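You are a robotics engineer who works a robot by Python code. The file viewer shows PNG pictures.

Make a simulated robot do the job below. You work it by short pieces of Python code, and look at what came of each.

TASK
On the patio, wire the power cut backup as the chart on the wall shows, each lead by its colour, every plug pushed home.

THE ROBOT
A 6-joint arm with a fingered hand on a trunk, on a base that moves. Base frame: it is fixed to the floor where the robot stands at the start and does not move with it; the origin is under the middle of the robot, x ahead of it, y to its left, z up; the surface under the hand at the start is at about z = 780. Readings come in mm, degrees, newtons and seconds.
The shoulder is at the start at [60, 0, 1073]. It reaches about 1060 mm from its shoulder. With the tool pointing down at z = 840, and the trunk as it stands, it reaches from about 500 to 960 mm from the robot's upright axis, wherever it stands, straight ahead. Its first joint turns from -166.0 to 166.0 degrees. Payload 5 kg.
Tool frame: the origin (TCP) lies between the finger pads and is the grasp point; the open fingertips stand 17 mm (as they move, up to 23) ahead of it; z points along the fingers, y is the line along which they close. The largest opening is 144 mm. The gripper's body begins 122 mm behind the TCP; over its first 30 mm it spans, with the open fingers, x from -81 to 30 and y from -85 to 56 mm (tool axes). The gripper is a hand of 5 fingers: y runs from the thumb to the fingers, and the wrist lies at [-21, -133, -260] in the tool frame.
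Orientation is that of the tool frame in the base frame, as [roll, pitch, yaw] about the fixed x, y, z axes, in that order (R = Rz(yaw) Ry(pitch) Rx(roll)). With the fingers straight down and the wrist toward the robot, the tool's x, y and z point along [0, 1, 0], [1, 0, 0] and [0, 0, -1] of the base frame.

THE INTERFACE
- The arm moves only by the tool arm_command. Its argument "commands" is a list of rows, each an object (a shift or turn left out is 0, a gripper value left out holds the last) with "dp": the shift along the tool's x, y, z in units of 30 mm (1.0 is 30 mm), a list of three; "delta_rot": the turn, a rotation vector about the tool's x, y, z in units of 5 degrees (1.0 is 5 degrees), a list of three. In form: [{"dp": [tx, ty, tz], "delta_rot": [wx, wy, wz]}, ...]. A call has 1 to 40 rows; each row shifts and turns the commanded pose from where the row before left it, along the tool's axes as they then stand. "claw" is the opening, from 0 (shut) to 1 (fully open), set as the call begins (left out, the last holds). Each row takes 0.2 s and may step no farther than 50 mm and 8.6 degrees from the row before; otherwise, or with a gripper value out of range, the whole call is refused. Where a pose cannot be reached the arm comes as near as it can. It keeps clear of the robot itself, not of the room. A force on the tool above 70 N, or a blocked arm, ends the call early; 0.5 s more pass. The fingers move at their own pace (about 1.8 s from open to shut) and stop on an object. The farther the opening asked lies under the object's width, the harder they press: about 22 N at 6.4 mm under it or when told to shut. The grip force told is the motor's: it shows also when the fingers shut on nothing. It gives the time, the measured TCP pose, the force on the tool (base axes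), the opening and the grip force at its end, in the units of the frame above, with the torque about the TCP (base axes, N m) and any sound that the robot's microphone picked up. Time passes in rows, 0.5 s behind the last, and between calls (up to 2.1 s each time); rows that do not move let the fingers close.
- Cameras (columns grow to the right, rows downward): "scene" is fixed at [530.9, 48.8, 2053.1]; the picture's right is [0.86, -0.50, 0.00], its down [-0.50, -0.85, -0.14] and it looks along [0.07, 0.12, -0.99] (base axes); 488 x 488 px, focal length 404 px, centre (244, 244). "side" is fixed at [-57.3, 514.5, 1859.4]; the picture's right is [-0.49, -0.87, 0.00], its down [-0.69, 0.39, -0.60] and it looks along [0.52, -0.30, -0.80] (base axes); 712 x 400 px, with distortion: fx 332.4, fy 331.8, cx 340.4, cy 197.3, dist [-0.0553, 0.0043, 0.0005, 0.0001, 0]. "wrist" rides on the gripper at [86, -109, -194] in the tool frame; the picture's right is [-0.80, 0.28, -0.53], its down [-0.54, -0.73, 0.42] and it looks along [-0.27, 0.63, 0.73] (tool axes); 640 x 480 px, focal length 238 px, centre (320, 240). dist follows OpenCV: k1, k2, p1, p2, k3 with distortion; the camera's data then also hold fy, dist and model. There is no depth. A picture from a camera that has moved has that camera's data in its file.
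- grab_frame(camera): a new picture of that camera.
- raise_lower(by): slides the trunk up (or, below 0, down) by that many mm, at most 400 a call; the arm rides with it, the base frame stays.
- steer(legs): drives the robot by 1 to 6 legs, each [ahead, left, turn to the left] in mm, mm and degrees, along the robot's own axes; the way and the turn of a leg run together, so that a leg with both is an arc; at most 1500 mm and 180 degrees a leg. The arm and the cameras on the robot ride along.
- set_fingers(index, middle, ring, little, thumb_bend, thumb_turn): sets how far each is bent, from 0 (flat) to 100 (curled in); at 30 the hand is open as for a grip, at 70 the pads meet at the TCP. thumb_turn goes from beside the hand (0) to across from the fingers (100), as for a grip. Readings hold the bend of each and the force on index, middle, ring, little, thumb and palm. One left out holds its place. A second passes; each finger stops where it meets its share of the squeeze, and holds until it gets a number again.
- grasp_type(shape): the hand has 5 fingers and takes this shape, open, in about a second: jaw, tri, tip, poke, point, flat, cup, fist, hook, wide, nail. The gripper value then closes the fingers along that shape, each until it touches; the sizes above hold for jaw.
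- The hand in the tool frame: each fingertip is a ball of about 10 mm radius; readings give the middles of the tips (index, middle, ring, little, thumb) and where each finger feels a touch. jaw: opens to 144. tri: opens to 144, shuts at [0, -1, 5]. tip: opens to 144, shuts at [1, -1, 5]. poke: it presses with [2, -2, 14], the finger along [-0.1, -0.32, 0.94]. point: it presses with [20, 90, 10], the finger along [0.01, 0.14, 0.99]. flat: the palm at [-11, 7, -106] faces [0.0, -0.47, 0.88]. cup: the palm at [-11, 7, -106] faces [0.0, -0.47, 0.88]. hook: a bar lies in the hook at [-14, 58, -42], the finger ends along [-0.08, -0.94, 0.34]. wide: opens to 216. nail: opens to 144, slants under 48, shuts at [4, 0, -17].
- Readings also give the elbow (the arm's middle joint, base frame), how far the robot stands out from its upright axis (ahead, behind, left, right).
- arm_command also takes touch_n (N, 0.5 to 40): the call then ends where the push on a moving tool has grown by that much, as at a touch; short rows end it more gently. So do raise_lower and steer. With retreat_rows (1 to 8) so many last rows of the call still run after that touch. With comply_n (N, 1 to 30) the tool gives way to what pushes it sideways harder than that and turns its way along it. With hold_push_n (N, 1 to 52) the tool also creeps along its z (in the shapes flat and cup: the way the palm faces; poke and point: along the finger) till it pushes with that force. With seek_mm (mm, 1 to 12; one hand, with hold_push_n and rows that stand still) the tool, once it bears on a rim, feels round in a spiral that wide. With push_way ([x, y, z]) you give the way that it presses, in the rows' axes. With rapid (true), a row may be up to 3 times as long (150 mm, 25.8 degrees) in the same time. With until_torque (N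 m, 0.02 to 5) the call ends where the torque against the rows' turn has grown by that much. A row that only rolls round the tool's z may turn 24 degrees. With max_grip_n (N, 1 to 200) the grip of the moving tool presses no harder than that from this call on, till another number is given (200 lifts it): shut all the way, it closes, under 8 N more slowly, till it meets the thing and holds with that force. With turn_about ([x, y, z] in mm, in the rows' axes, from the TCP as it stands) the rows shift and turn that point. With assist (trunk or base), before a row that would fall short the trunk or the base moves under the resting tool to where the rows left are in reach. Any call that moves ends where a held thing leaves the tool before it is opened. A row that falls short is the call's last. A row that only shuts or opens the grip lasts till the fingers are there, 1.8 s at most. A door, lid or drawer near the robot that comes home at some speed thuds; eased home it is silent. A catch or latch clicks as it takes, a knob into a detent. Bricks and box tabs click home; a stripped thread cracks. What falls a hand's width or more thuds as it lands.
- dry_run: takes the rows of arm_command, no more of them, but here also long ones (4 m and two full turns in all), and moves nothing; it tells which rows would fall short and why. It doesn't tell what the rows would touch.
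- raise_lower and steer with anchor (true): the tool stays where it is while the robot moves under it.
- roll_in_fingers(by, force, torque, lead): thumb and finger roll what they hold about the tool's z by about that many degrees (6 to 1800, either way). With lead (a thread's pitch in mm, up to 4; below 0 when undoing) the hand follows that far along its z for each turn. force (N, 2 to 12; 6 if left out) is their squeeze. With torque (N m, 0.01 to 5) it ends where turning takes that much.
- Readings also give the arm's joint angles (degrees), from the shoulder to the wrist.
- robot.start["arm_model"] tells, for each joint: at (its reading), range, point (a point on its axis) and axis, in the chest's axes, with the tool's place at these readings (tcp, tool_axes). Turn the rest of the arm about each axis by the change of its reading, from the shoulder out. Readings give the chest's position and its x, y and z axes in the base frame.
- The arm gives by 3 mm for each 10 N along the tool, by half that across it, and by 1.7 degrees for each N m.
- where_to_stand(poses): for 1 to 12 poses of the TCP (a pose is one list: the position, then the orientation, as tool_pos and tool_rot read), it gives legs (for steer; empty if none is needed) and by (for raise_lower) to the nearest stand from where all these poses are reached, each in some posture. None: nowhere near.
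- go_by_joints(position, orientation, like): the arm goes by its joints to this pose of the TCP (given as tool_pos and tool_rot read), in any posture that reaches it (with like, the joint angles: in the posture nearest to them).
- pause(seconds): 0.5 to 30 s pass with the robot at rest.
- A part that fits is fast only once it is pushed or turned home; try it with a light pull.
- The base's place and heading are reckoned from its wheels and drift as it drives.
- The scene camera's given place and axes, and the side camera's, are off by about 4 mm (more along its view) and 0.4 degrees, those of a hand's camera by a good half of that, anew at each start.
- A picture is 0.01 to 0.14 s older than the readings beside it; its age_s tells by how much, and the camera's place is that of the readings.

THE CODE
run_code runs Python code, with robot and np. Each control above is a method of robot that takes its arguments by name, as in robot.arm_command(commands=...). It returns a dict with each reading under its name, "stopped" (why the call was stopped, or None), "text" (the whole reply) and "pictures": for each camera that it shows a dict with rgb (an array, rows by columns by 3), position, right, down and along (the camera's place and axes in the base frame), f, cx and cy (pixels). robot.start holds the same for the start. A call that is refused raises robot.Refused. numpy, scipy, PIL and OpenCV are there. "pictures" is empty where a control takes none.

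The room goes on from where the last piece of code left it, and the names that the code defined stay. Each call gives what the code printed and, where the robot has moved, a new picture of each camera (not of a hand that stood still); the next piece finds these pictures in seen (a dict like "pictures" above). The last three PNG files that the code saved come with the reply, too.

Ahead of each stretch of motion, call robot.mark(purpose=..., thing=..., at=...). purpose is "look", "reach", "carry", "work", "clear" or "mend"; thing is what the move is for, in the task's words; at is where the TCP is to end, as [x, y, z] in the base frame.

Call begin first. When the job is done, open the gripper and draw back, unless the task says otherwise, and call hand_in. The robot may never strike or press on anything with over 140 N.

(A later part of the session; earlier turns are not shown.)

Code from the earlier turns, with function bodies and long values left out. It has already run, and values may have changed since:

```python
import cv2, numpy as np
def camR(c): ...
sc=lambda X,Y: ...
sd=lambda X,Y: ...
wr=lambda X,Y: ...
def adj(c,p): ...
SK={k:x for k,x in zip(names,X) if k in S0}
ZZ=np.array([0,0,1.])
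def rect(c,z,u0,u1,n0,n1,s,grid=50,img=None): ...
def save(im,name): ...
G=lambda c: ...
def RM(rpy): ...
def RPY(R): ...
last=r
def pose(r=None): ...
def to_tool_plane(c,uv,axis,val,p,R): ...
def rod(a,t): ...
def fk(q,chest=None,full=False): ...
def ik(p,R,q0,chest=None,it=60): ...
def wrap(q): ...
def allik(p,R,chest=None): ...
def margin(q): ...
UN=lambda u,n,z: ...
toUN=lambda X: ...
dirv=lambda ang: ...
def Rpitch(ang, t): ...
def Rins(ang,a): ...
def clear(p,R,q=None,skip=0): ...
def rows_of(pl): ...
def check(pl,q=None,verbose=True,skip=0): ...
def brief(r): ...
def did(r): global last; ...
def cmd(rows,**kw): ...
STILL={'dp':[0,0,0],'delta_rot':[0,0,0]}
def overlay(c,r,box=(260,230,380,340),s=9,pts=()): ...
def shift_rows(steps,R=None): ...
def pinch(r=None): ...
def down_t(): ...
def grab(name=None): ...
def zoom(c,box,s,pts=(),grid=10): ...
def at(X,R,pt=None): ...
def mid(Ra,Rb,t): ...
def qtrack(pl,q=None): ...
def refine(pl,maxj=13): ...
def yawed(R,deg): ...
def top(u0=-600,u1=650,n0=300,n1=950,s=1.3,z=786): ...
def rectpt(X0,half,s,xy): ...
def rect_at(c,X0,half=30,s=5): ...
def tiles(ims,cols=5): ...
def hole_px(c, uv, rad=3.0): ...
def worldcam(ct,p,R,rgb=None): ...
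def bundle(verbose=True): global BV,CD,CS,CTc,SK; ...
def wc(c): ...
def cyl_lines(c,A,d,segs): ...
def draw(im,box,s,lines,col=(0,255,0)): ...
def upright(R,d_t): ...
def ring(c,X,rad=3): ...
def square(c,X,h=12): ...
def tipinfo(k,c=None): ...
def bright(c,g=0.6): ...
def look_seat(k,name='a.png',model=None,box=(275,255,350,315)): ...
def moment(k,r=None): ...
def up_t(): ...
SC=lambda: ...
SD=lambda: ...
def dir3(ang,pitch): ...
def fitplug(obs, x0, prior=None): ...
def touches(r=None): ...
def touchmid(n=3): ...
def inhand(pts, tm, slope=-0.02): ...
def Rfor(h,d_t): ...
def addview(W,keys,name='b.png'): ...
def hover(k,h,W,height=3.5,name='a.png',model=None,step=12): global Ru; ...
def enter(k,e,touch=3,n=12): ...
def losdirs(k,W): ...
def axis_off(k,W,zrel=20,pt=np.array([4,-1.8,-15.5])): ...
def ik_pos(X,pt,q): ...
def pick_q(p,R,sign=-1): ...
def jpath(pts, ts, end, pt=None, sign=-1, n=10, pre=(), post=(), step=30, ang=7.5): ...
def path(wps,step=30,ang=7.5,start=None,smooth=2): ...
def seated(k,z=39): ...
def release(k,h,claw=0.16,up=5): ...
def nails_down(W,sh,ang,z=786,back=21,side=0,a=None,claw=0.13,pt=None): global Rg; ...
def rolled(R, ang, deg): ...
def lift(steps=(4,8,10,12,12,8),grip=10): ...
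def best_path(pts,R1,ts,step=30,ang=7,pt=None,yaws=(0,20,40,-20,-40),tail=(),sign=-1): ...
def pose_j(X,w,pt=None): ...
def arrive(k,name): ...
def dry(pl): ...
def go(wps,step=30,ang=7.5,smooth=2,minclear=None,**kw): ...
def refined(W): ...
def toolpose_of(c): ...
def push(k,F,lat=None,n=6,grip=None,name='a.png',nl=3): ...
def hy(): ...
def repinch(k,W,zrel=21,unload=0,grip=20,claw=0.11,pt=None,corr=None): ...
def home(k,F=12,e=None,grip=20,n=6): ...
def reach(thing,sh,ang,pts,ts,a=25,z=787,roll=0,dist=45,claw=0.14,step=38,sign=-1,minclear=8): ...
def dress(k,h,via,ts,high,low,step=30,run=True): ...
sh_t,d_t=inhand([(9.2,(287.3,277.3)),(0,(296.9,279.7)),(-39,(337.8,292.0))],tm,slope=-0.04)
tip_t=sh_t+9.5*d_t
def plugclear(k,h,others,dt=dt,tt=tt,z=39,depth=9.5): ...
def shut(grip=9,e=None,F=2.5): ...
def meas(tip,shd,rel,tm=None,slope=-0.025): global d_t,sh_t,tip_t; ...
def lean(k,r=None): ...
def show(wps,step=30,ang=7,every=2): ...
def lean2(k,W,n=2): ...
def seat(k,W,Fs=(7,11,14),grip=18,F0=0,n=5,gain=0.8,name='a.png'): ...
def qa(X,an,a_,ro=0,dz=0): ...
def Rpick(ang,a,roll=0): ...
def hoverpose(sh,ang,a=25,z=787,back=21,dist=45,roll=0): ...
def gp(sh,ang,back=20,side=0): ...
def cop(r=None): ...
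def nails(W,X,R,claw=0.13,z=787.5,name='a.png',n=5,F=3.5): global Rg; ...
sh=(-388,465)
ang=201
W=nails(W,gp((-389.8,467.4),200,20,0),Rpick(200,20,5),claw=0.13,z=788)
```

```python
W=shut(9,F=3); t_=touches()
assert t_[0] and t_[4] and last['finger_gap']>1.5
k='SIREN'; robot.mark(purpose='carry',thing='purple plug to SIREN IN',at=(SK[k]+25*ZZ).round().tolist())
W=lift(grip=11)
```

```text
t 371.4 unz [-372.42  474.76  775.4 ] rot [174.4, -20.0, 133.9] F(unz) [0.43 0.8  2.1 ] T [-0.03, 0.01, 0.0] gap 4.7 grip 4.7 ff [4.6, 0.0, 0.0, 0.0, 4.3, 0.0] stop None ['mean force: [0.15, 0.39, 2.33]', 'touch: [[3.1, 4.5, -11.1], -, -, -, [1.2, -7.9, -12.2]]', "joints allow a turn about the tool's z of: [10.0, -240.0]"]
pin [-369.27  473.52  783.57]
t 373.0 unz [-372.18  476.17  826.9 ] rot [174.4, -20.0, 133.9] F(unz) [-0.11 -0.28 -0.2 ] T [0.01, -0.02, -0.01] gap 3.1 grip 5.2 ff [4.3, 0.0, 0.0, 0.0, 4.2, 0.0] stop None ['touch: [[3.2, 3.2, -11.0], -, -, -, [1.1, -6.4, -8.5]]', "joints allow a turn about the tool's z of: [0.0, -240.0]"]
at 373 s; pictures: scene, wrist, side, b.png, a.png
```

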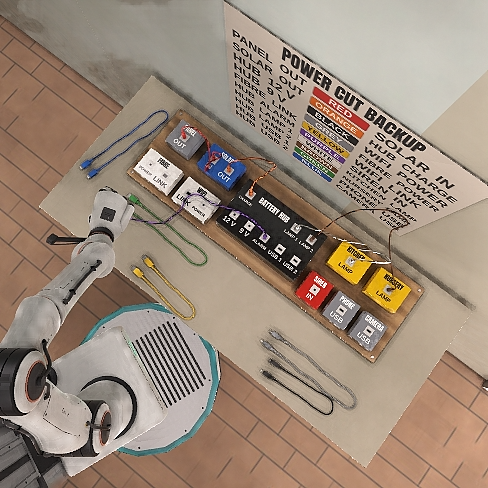

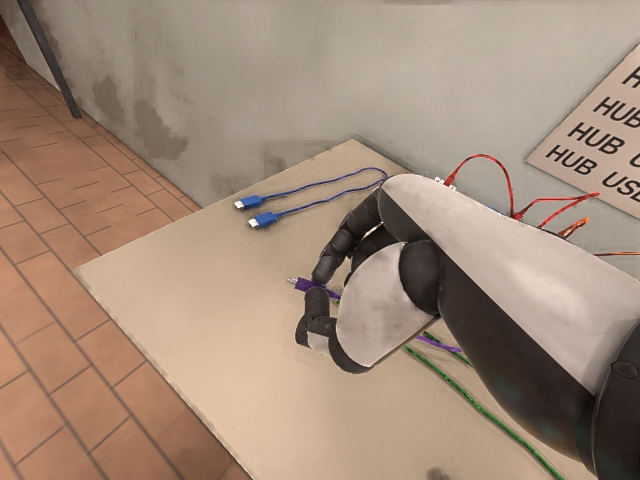

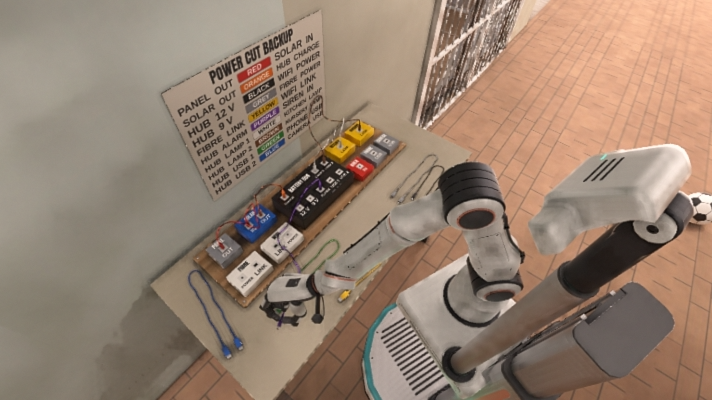

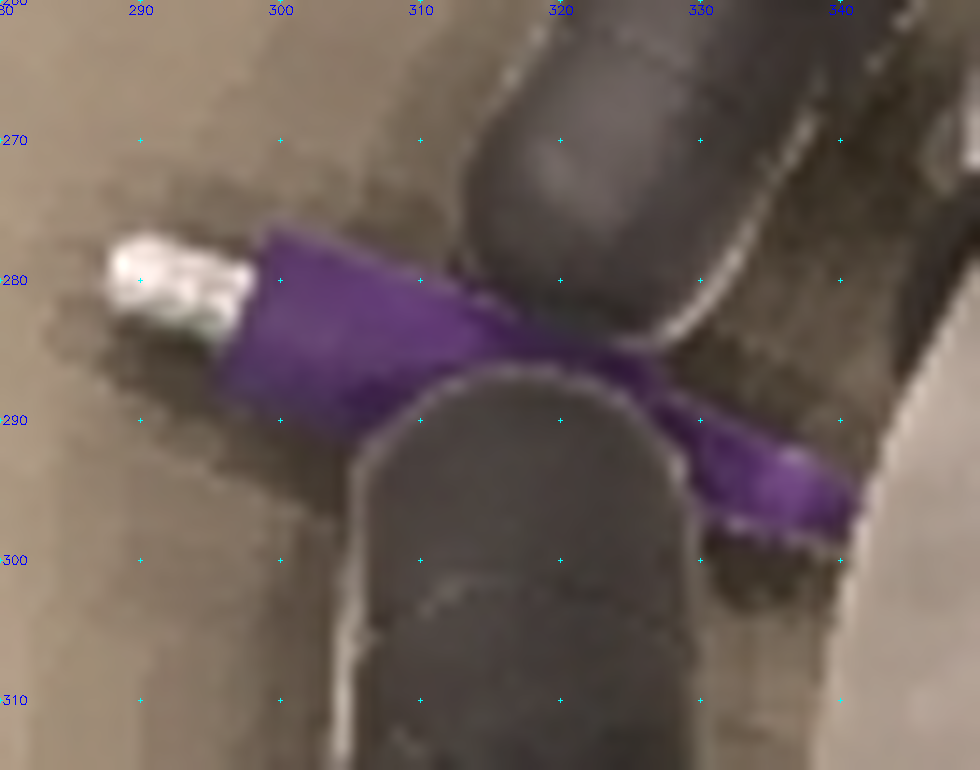

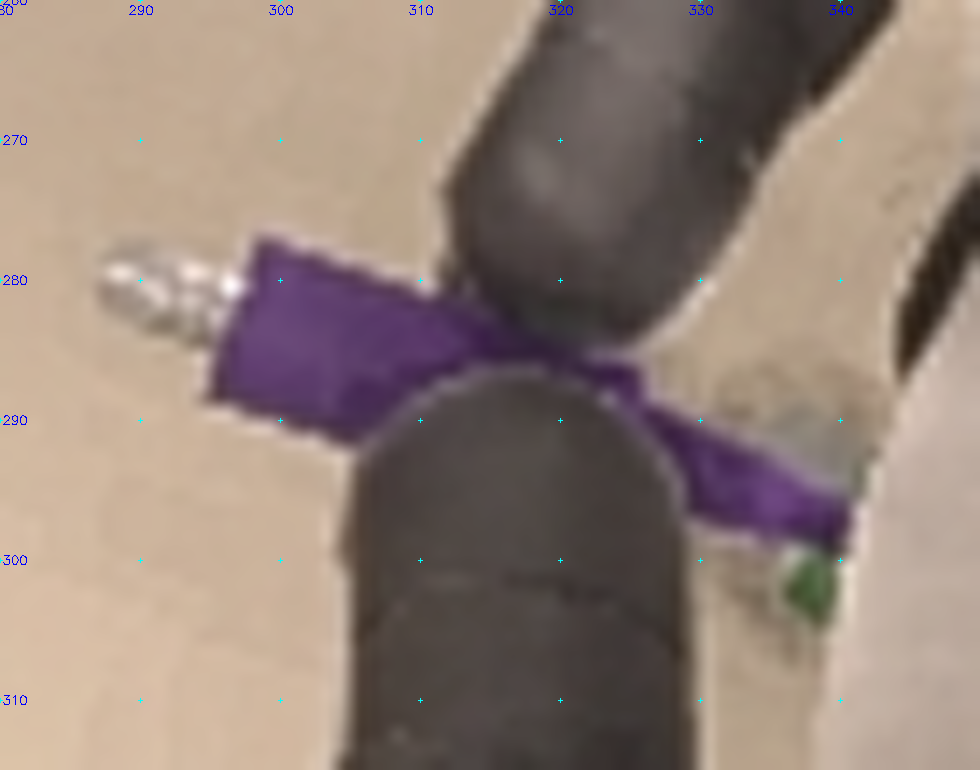

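```python
meas((286.8,279.5),(296.8,282.7),(336.8,296),touchmid(2),slope=-0.02)
h=98; Ri=Rfor(h,d_t); end=at(SK[k]+42*ZZ,Ri,tip_t)
wps=jpath([UN(-340,520,950),UN(-170,610,1160),UN(50,590,1290),UN(170,515,1110),UN(205,500,930)],[0.08,0.35,0.65,0.85,0.95],at(UN(285,620,935),Ri),post=[end])
show(wps,33,7,every=2)
```

```text
in hand [21.32 -2.81 -2.01 23.68 -0.03] grip at -21.1 res [ 1.62  0.22 -0.18 -0.13 -1.2  -0.77  1.13 -0.26 -0.33]
[-369.  475.  835.] plug [-0.93 -0.37 -0.06] fingers -174 -69 [-59.  20. 131.  -8. -20.  42.] (52.4, 1)
[-361.  487.  866.] plug [-0.92 -0.38 -0.08] fingers 176 -68 [-57.  16. 132.  -8. -22.  40.] (82.2, 5)
[-346.  510.  925.] plug [-0.91 -0.39 -0.11] fingers 159 -65 [-54.  10. 134. -11. -25.  39.] (124.9, 11)
[-320.  531.  975.] plug [-0.9  -0.4  -0.17] fingers 146 -61 [-50.   4. 136. -15. -29.  36.] (170.8, 10)
[-281.  551. 1023.] plug [-0.89 -0.38 -0.27] fingers 133 -56 [-45.  -2. 138. -19. -34.  34.] (202.2, 5)
[-242.  572. 1071.] plug [-0.86 -0.34 -0.38] fingers 122 -50 [-39.  -7. 139. -23. -39.  31.] (229.6, 5)
[-204.  592. 1118.] plug [-0.83 -0.27 -0.49] fingers 114 -43 [-33. -10. 138. -28. -44.  29.] (259.7, 5)
[-162.  608. 1163.] plug [-0.78 -0.18 -0.6 ] fingers 107 -36 [-27. -12. 137. -32. -49.  26.] (282.1, 5)
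[-111.  605. 1195.] plug [-0.7  -0.07 -0.71] fingers 100 -29 [-19. -16. 138. -37. -54.  23.] (300.8, 11)
[ -55.  600. 1228.] plug [-0.58  0.06 -0.81] fingers 94 -22 [-11. -20. 138. -43. -60.  20.] (315.5, 11)
[   1.  594. 1261.] plug [-0.42  0.19 -0.89] fingers 89 -15 [ -2. -21. 136. -48. -66.  17.] (327.0, 0)
[  52.  586. 1278.] plug [-0.25  0.27 -0.93] fingers 85 -10 [  6. -21. 133. -53. -72.  14.] (335.1, 0)
[  88.  566. 1233.] plug [-0.16  0.23 -0.96] fingers 83 -12 [ 12. -21. 136. -57. -76.  12.] (352.0, 1)
[ 122.  545. 1181.] plug [-0.1   0.17 -0.98] fingers 81 -15 [ 19. -18. 139. -61. -81.   9.] (318.6, 0)
[ 154.  525. 1133.] plug [-0.07  0.11 -0.99] fingers 81 -18 [ 25. -13. 139. -65. -85.   7.] (293.1, 0)
[ 177.  512. 1075.] plug [-0.1   0.02 -0.99] fingers 83 -23 [ 29.  -5. 138. -68. -89.   5.] (253.4, 0)
[ 189.  507. 1011.] plug [-0.17 -0.06 -0.98] fingers 87 -28 [ 31.   6. 135. -71. -91.   4.] (207.9, 1)
[202. 503. 949.] plug [-0.23 -0.13 -0.96] fingers 92 -31 [ 33.  19. 130. -73. -94.   2.] (153.9, 5)
[232. 540. 932.] plug [-0.17 -0.11 -0.98] fingers 96 -29 [ 31.  28. 119. -75. -96.   1.] (127.0, 19)
[266. 592. 934.] plug [-0.06 -0.04 -1.  ] fingers 98 -26 [ 29.  35. 106. -76. -98.   0.] (97.7, 0)
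[288. 647. 918.] plug [-0. -0. -1.] fingers 99 -24 [ 26.  43.  93. -77. -97.  -0.] (66.5, 2)
[290. 677. 900.] plug [-0. -0. -1.] fingers 99 -24 [ 24.  48.  88. -76. -96.   0.] (41.7, 2)
rows 42 ik True margin 8 jump 7 |j6|min 20 clear (41.7, 2) end [ 24.  48.  88. -76. -96.   0.]
at 373 s; pictures: none, as the robot has not moved
```

```python
go(wps,step=35,ang=7,minclear=8); W=arrive(k,k)
```

```text
rows 40 ik True margin 8 jump 8 |j6|min 20 clear (41.7, 2) end [ 24.  48.  88. -76. -96.   0.]
t 381.8 unz [287.53 682.78 898.  ] rot [176.1, 66.2, -153.9] F(unz) [0.15 0.37 0.2 ] T [-0.01, -0.01, 0.0] gap 2.7 grip 4.7 ff [4.6, 0.0, 0.1, 0.0, 5.3, 0.0] stop None ['touch: [[4.2, 4.1, -13.2], -, -, -, [0.9, -6.8, -8.2]]', "joints allow a turn about the tool's z of: [230.0, -140.0]"]
at 382 s; pictures: scene, wrist, side, b.png, a.png, c.png
```

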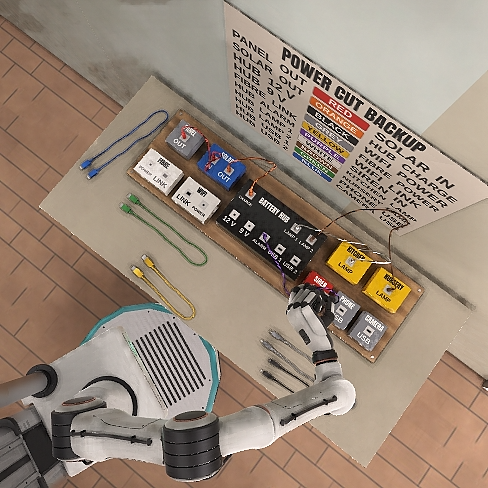

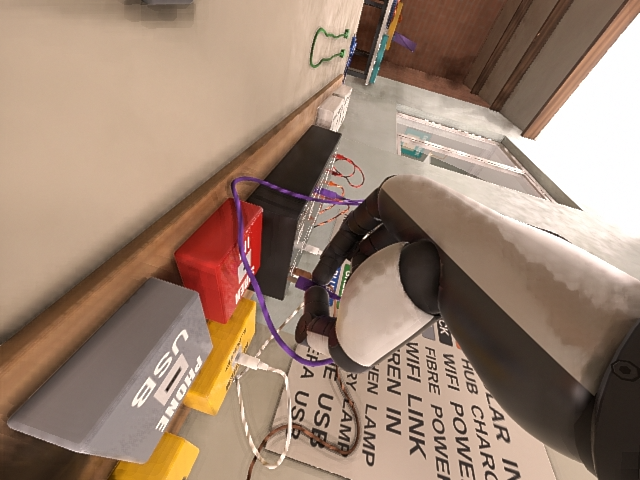

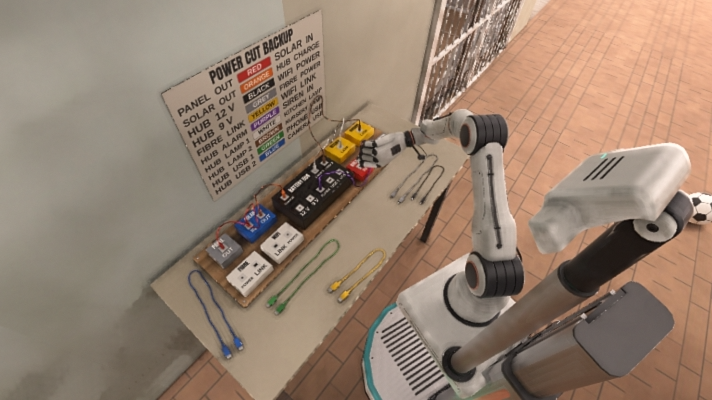

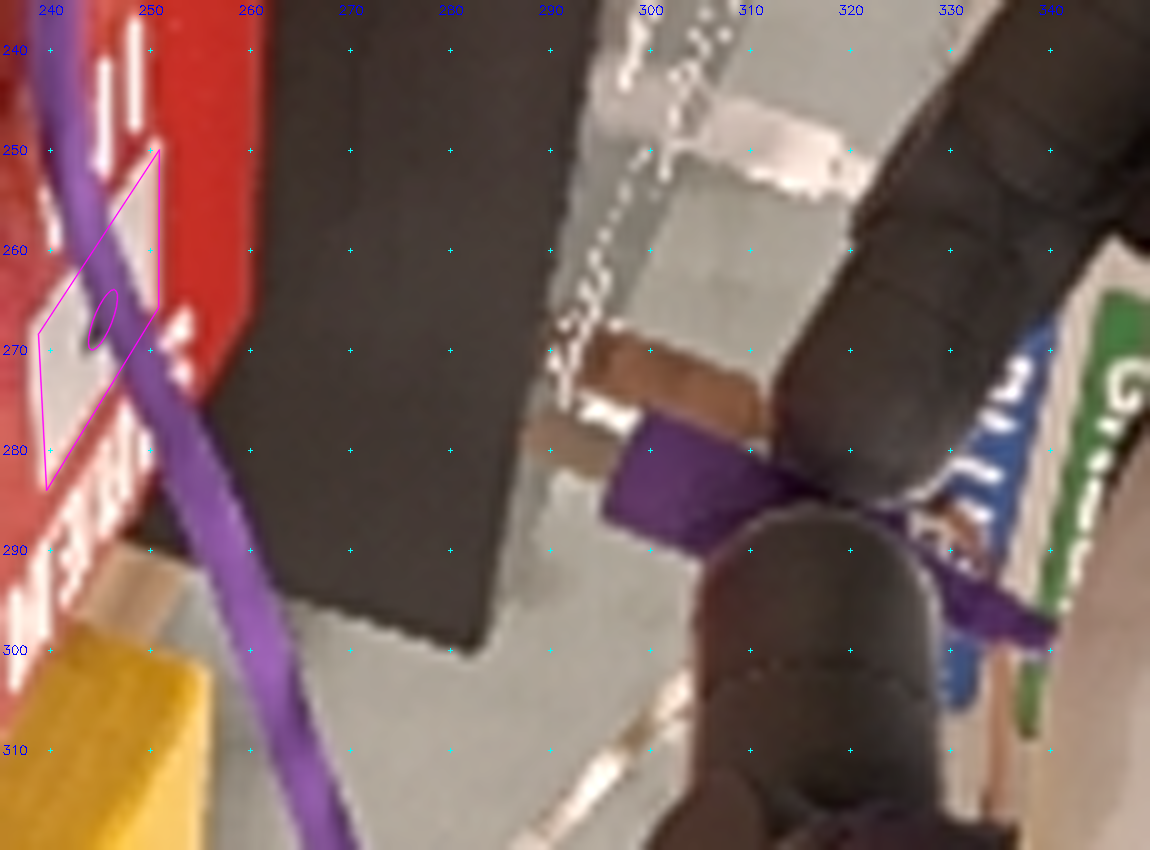

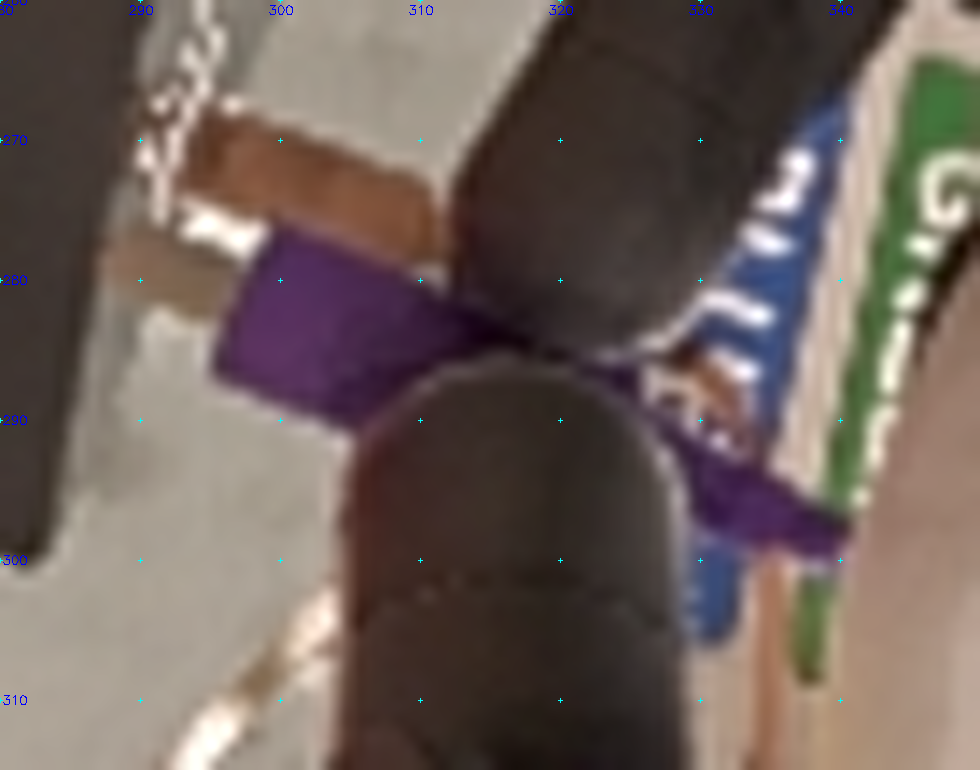

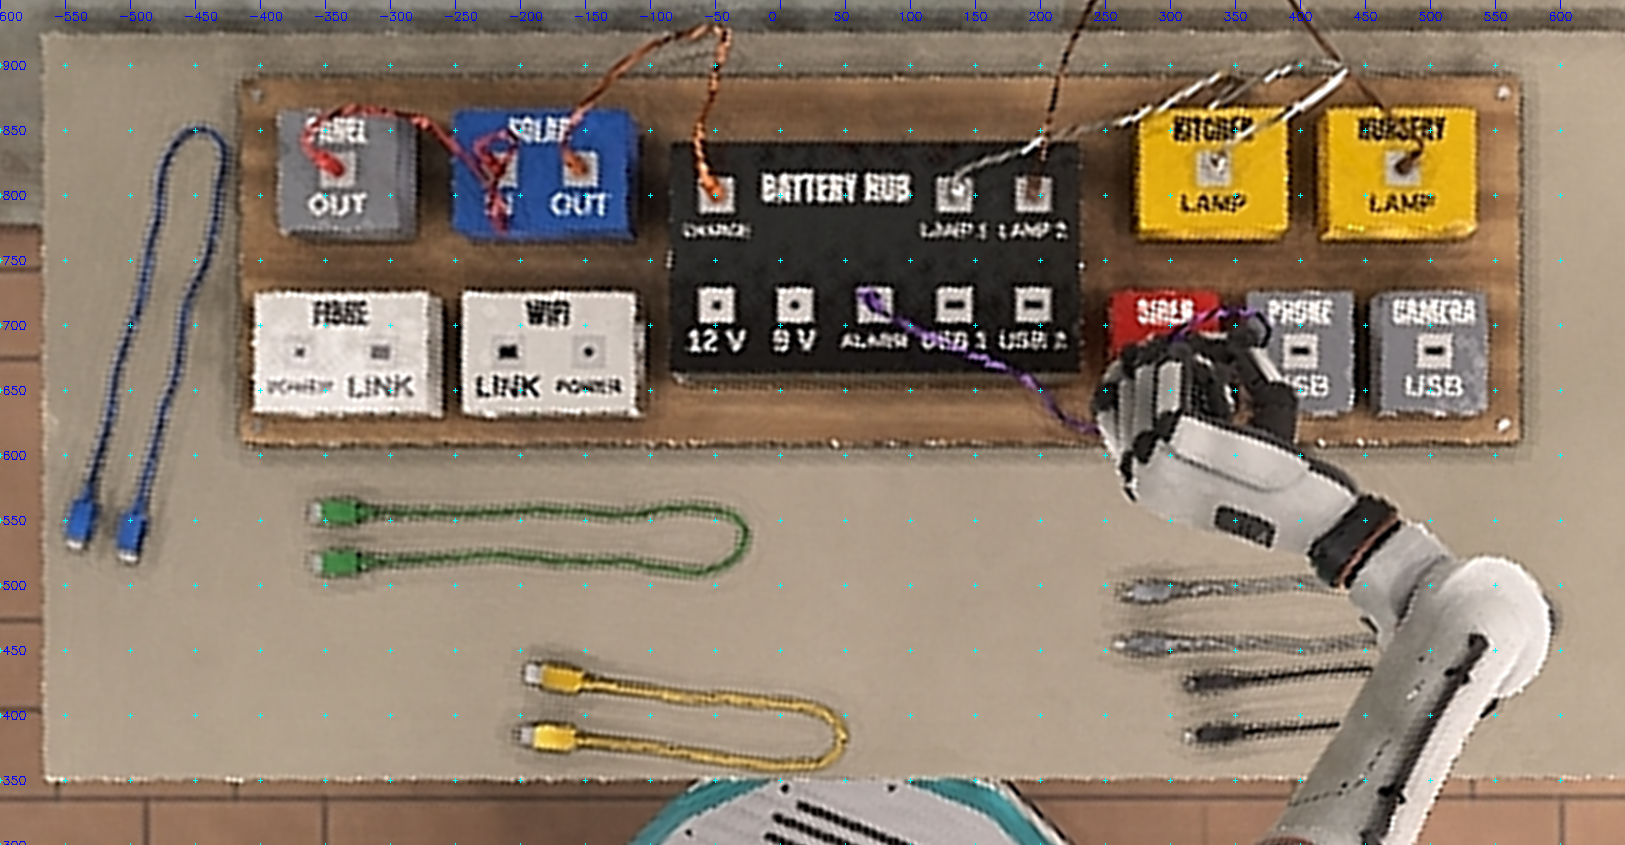

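```python
meas((287.3,277.9),(297.4,281.4),(336.3,296.5),touchmid(3),slope=0.0)
W=grab(); Wh=hover(k,h,W)
```

```text
in hand [21.77 -2.04 -2.99 20.91 -0.  ] grip at -21.0 res [ 1.61  0.09 -0.73  0.06 -0.68 -0.66  0.85 -0.25 -0.12]
rows 6 ik True margin 59 jump 2 |j6|min 95 clear (15.2, 2) end [ 24.  52.  88. -74. -95.  -7.]
t 383.3 unz [288.63 683.1  859.8 ] rot [178.7, 69.0, -151.7] F(unz) [ 0.08 -0.35 -0.3 ] T [0.01, -0.06, 0.0] gap 2.2 grip 5.6 ff [4.6, 0.1, 0.0, 0.0, 5.2, 0.0] stop None ['touch: [[3.1, 3.9, -10.8], -, -, -, [0.8, -7.1, -8.3]]', "joints allow a turn about the tool's z of: [230.0, -100.0]"]
tip-hole [ 0.92 -2.35  4.09] [-0. -0. -1.]
at 383 s; pictures: scene, wrist, side, a.png
```

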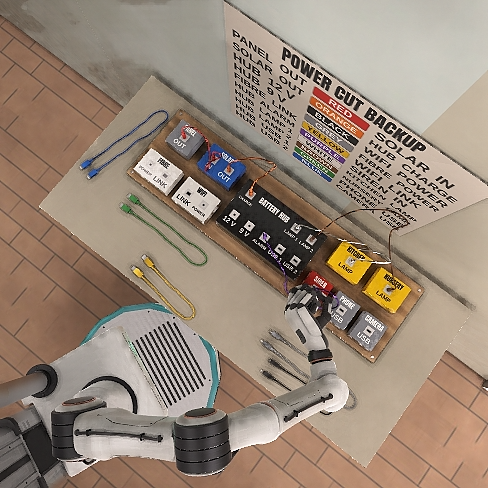

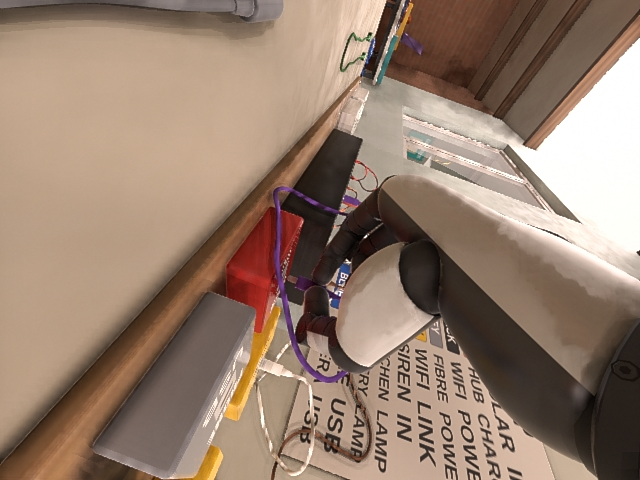

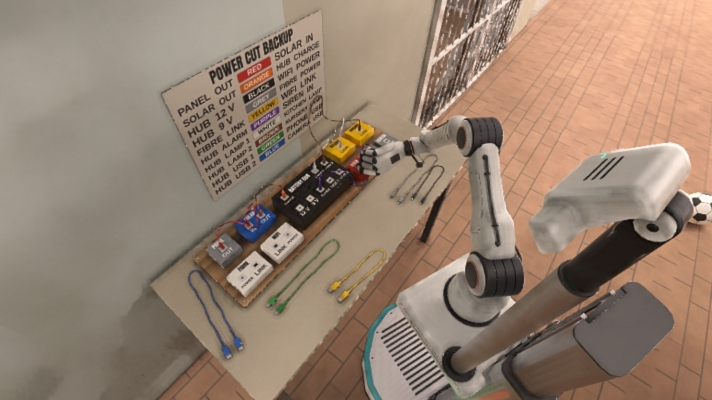

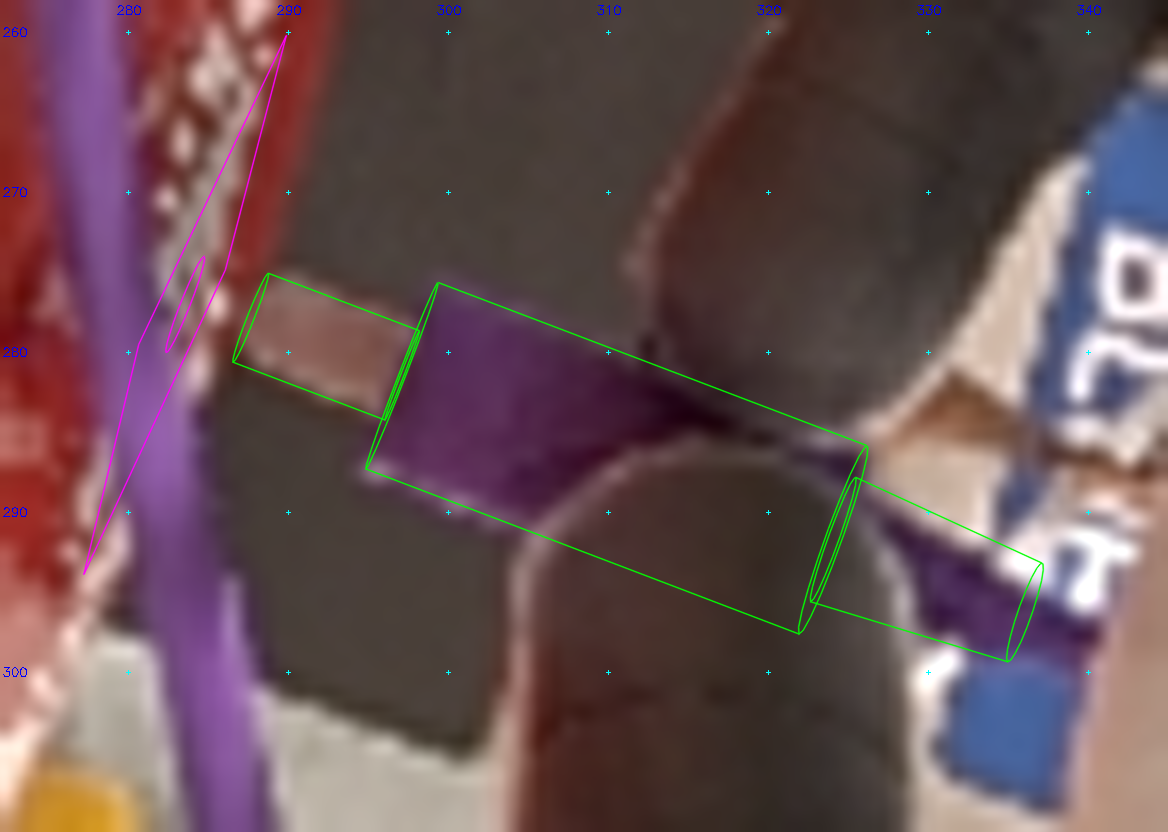

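```python
los,lf=losdirs(k,Wh); hd,y=hy(); W,t=enter(k,UN(-0.95,2.5,0),touch=3.2); W=look_seat(k); print(lean2(k,W), clear(*pose(),None,19))
```

```text
t 385.7 unz [286.11 685.71 853.9 ] rot [179.1, 68.9, -151.6] F(unz) [ 0.87 -0.24  1.3 ] T [0.01, 0.03, 0.02] gap 3.0 grip 9.5 ff [7.7, 0.0, 0.0, 0.0, 7.9, 0.0] stop stopped in row 10: the force on the tool changed by as much as was asked; the commanded pose now lies on the row's line, as far along as the tool got ['touch: [[0.6, 2.6, -8.8], -, -, -, [2.7, -7.4, -9.7]]', "joints allow a turn about the tool's z of: [230.0, -100.0]", "stopped in row 10: the force on the tool changed by as much as was asked; the commanded pose now lies on the row's line, as far along as the tool got"]
tip [-1.79  0.5  -2.64]
[-1.88  1.78 27.79] (39.2, 19)
at 386 s; pictures: scene, wrist, side, a.png
```

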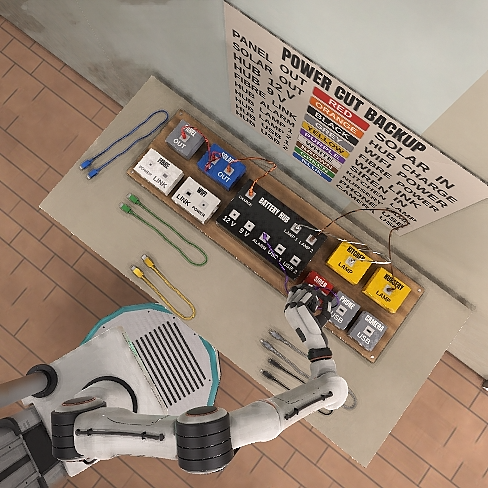

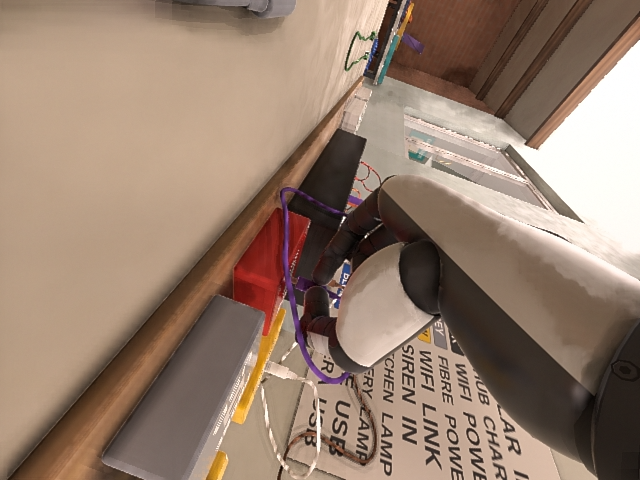

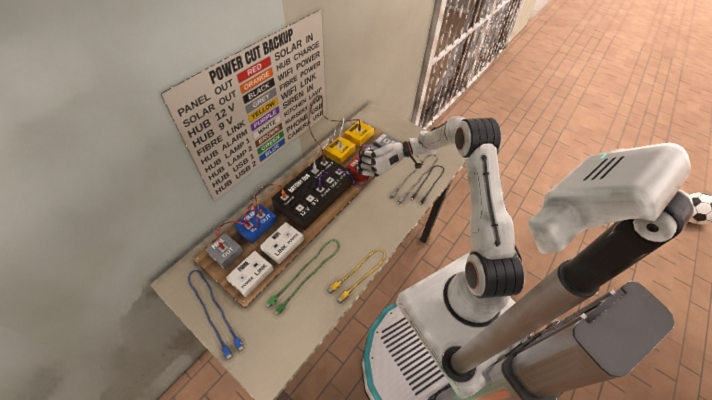

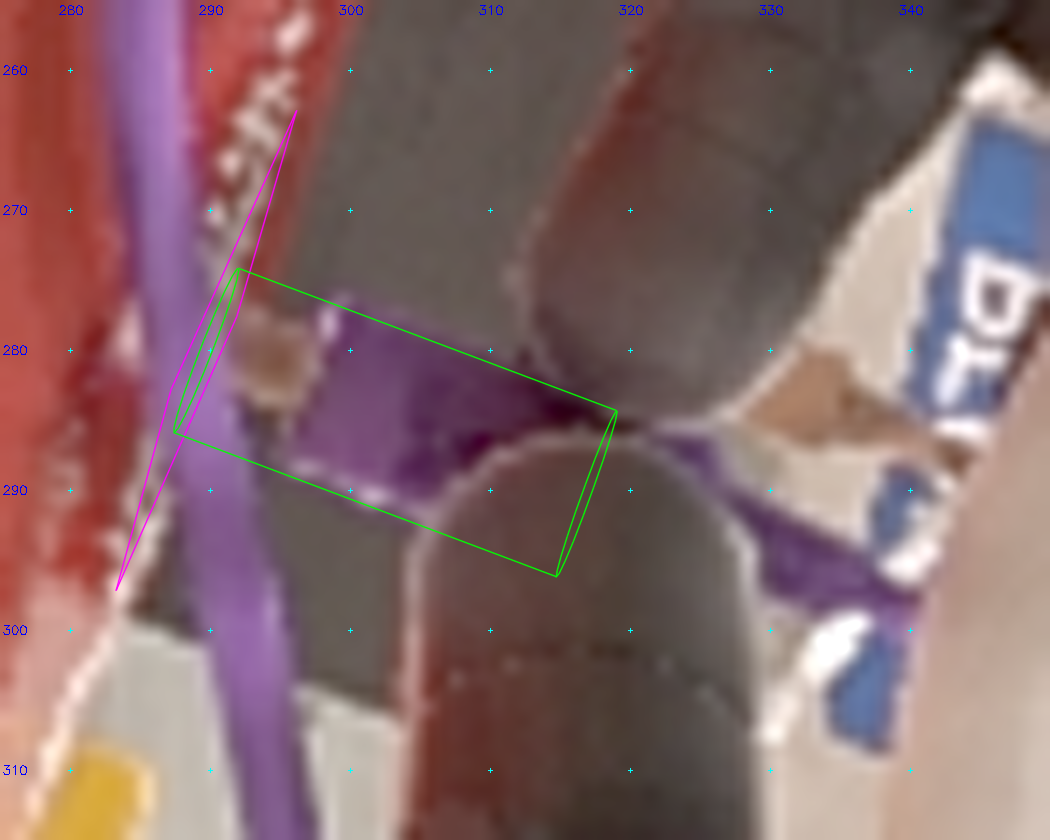

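```python
W=push(k,7,UN(1.3,-1.3,0),n=4,nl=2,grip=14); print(lean2(k,W))
def seat(k,W,Fs=(14,),grip=20,n=7,gain=0.7,name='a.png',bias=0.6):
    hd,y=hy(); snap=False
    for F in Fs:
        L=lean2(k,W); lat=-gain*(UN(L[0],L[1],0)-bias*hd)-0.25*hd; print('lean',L,'lat',toUN(lat))
        W=push(k,F,lat,n=n,grip=grip,nl=2,name=name)
        if 'heard' in last['text']: snap=True; break
    print('lean',lean2(k,W),'snap',snap); return W
W=seat(k,W)
```

```text
t 387.0 unz [288.03 684.84 850.7 ] rot [179.1, 68.9, -151.6] F(unz) [-1.37 -0.21  4.1 ] T [-0.05, 0.02, -0.01] gap 2.2 grip 13.6 ff [12.3, 0.1, 0.0, 0.0, 12.2, 0.0] stop None ['mean force: [-0.02, 0.61, 4.03]', 'touch: [[1.8, 3.9, -8.7], -, -, -, [2.7, -7.1, -8.6]]', "joints allow a turn about the tool's z of: [230.0, -100.0]"]
tip [-0.05 -0.81 -4.21] F along h,y [-0.02  1.39] mean [0.28 0.54] 
[-0.18  0.81 25.92]
lean [-0.18  0.81 25.92] lat [ 0.11 -0.4   0.  ]
t 388.9 unz [287.88 684.47 844.6 ] rot [178.7, 68.9, -151.7] F(unz) [-1.58  0.09  7.9 ] T [-0.06, 0.07, -0.03] gap 2.1 grip 20.4 ff [18.6, 0.0, 0.1, 0.1, 17.1, 0.1] stop None ['mean force: [-0.41, 2.46, 8.53]', 'touch: [[3.8, 3.3, -8.7], -, -, -, [2.2, -7.6, -9.9]]', "joints allow a turn about the tool's z of: [230.0, -100.0]", 'heard: snap']
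tip [  0.39  -0.95 -11.26] F along h,y [0.3  1.55] mean [0.86 2.34] SNAP
lean [ 0.2   0.41 18.25] snap True
at 389 s; pictures: scene, wrist, side, a.png
```

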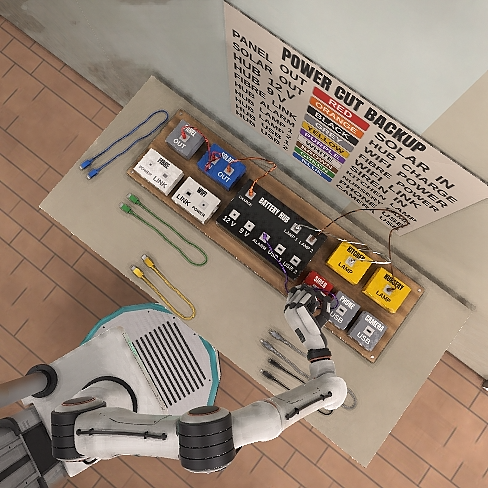

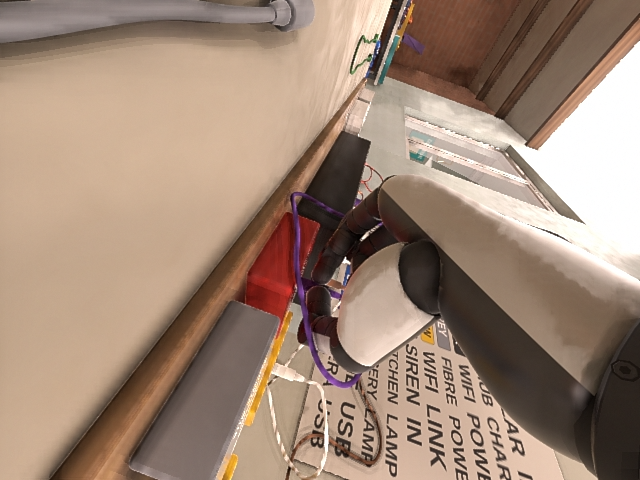

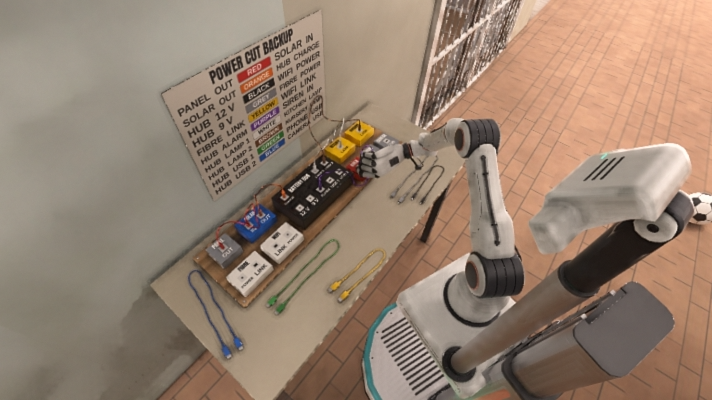

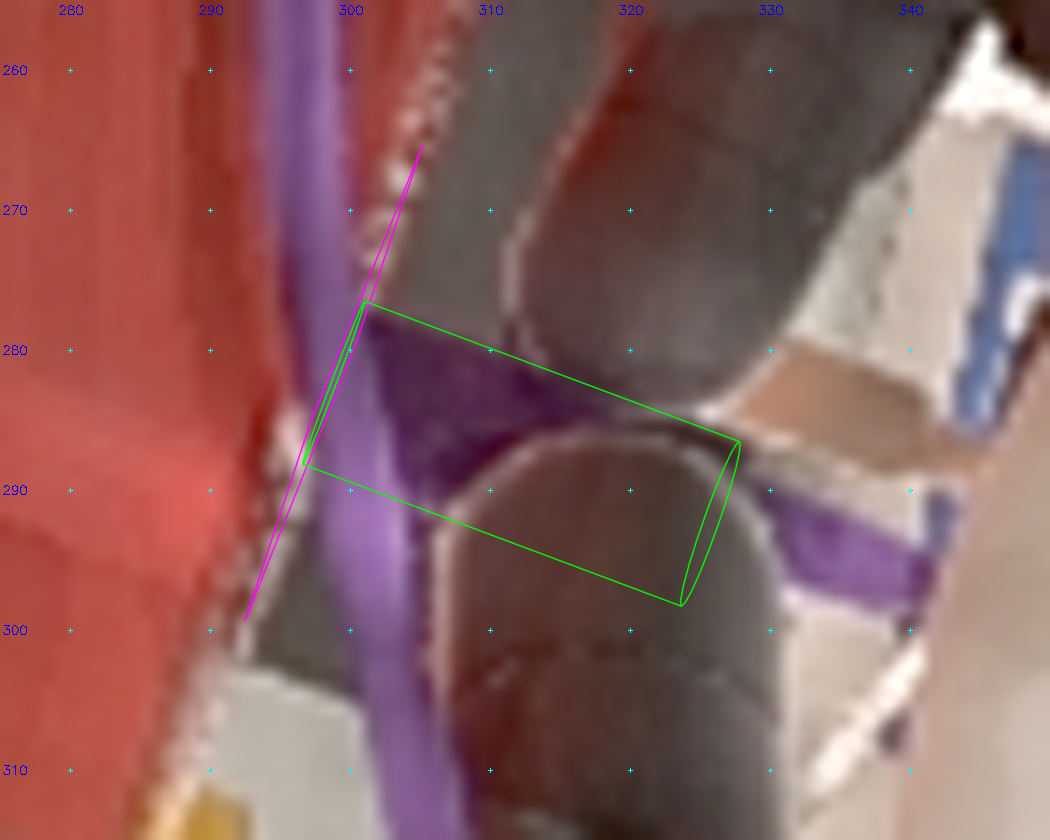

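```python
hd=dirv(h); robot.mark(purpose='clear',thing='purple plug in SIREN IN',at=(pose()[0]-70*hd+25*ZZ).round().tolist())
cmd([STILL]+shift_rows([3*ZZ-1*hd,3*ZZ-5*hd,-10*hd+2*ZZ,-16*hd+4*ZZ,-20*hd+6*ZZ,-18*hd+7*ZZ]),claw=0.14); seated(k)
W=grab(); save(zoom(bright(W,.8),(200,170,400,400),5),'a.png'); save(top(),'b.png'); save(top(-420,-240,470,620,6),'c.png')
```

```text
t 391.5 unz [296.4  613.83 866.  ] rot [179.2, 68.9, -151.4] F(unz) [-0.76 -0.02 -0.1 ] T [0.0, 0.01, 0.01] gap 21.0 grip 0.0 ff [0.0, 0.0, 0.0, 0.0, 0.1, 0.0] stop None ["joints allow a turn about the tool's z of: [230.0, -100.0]"]
at 391 s; pictures: scene, wrist, side, a.png, b.png, c.png
```

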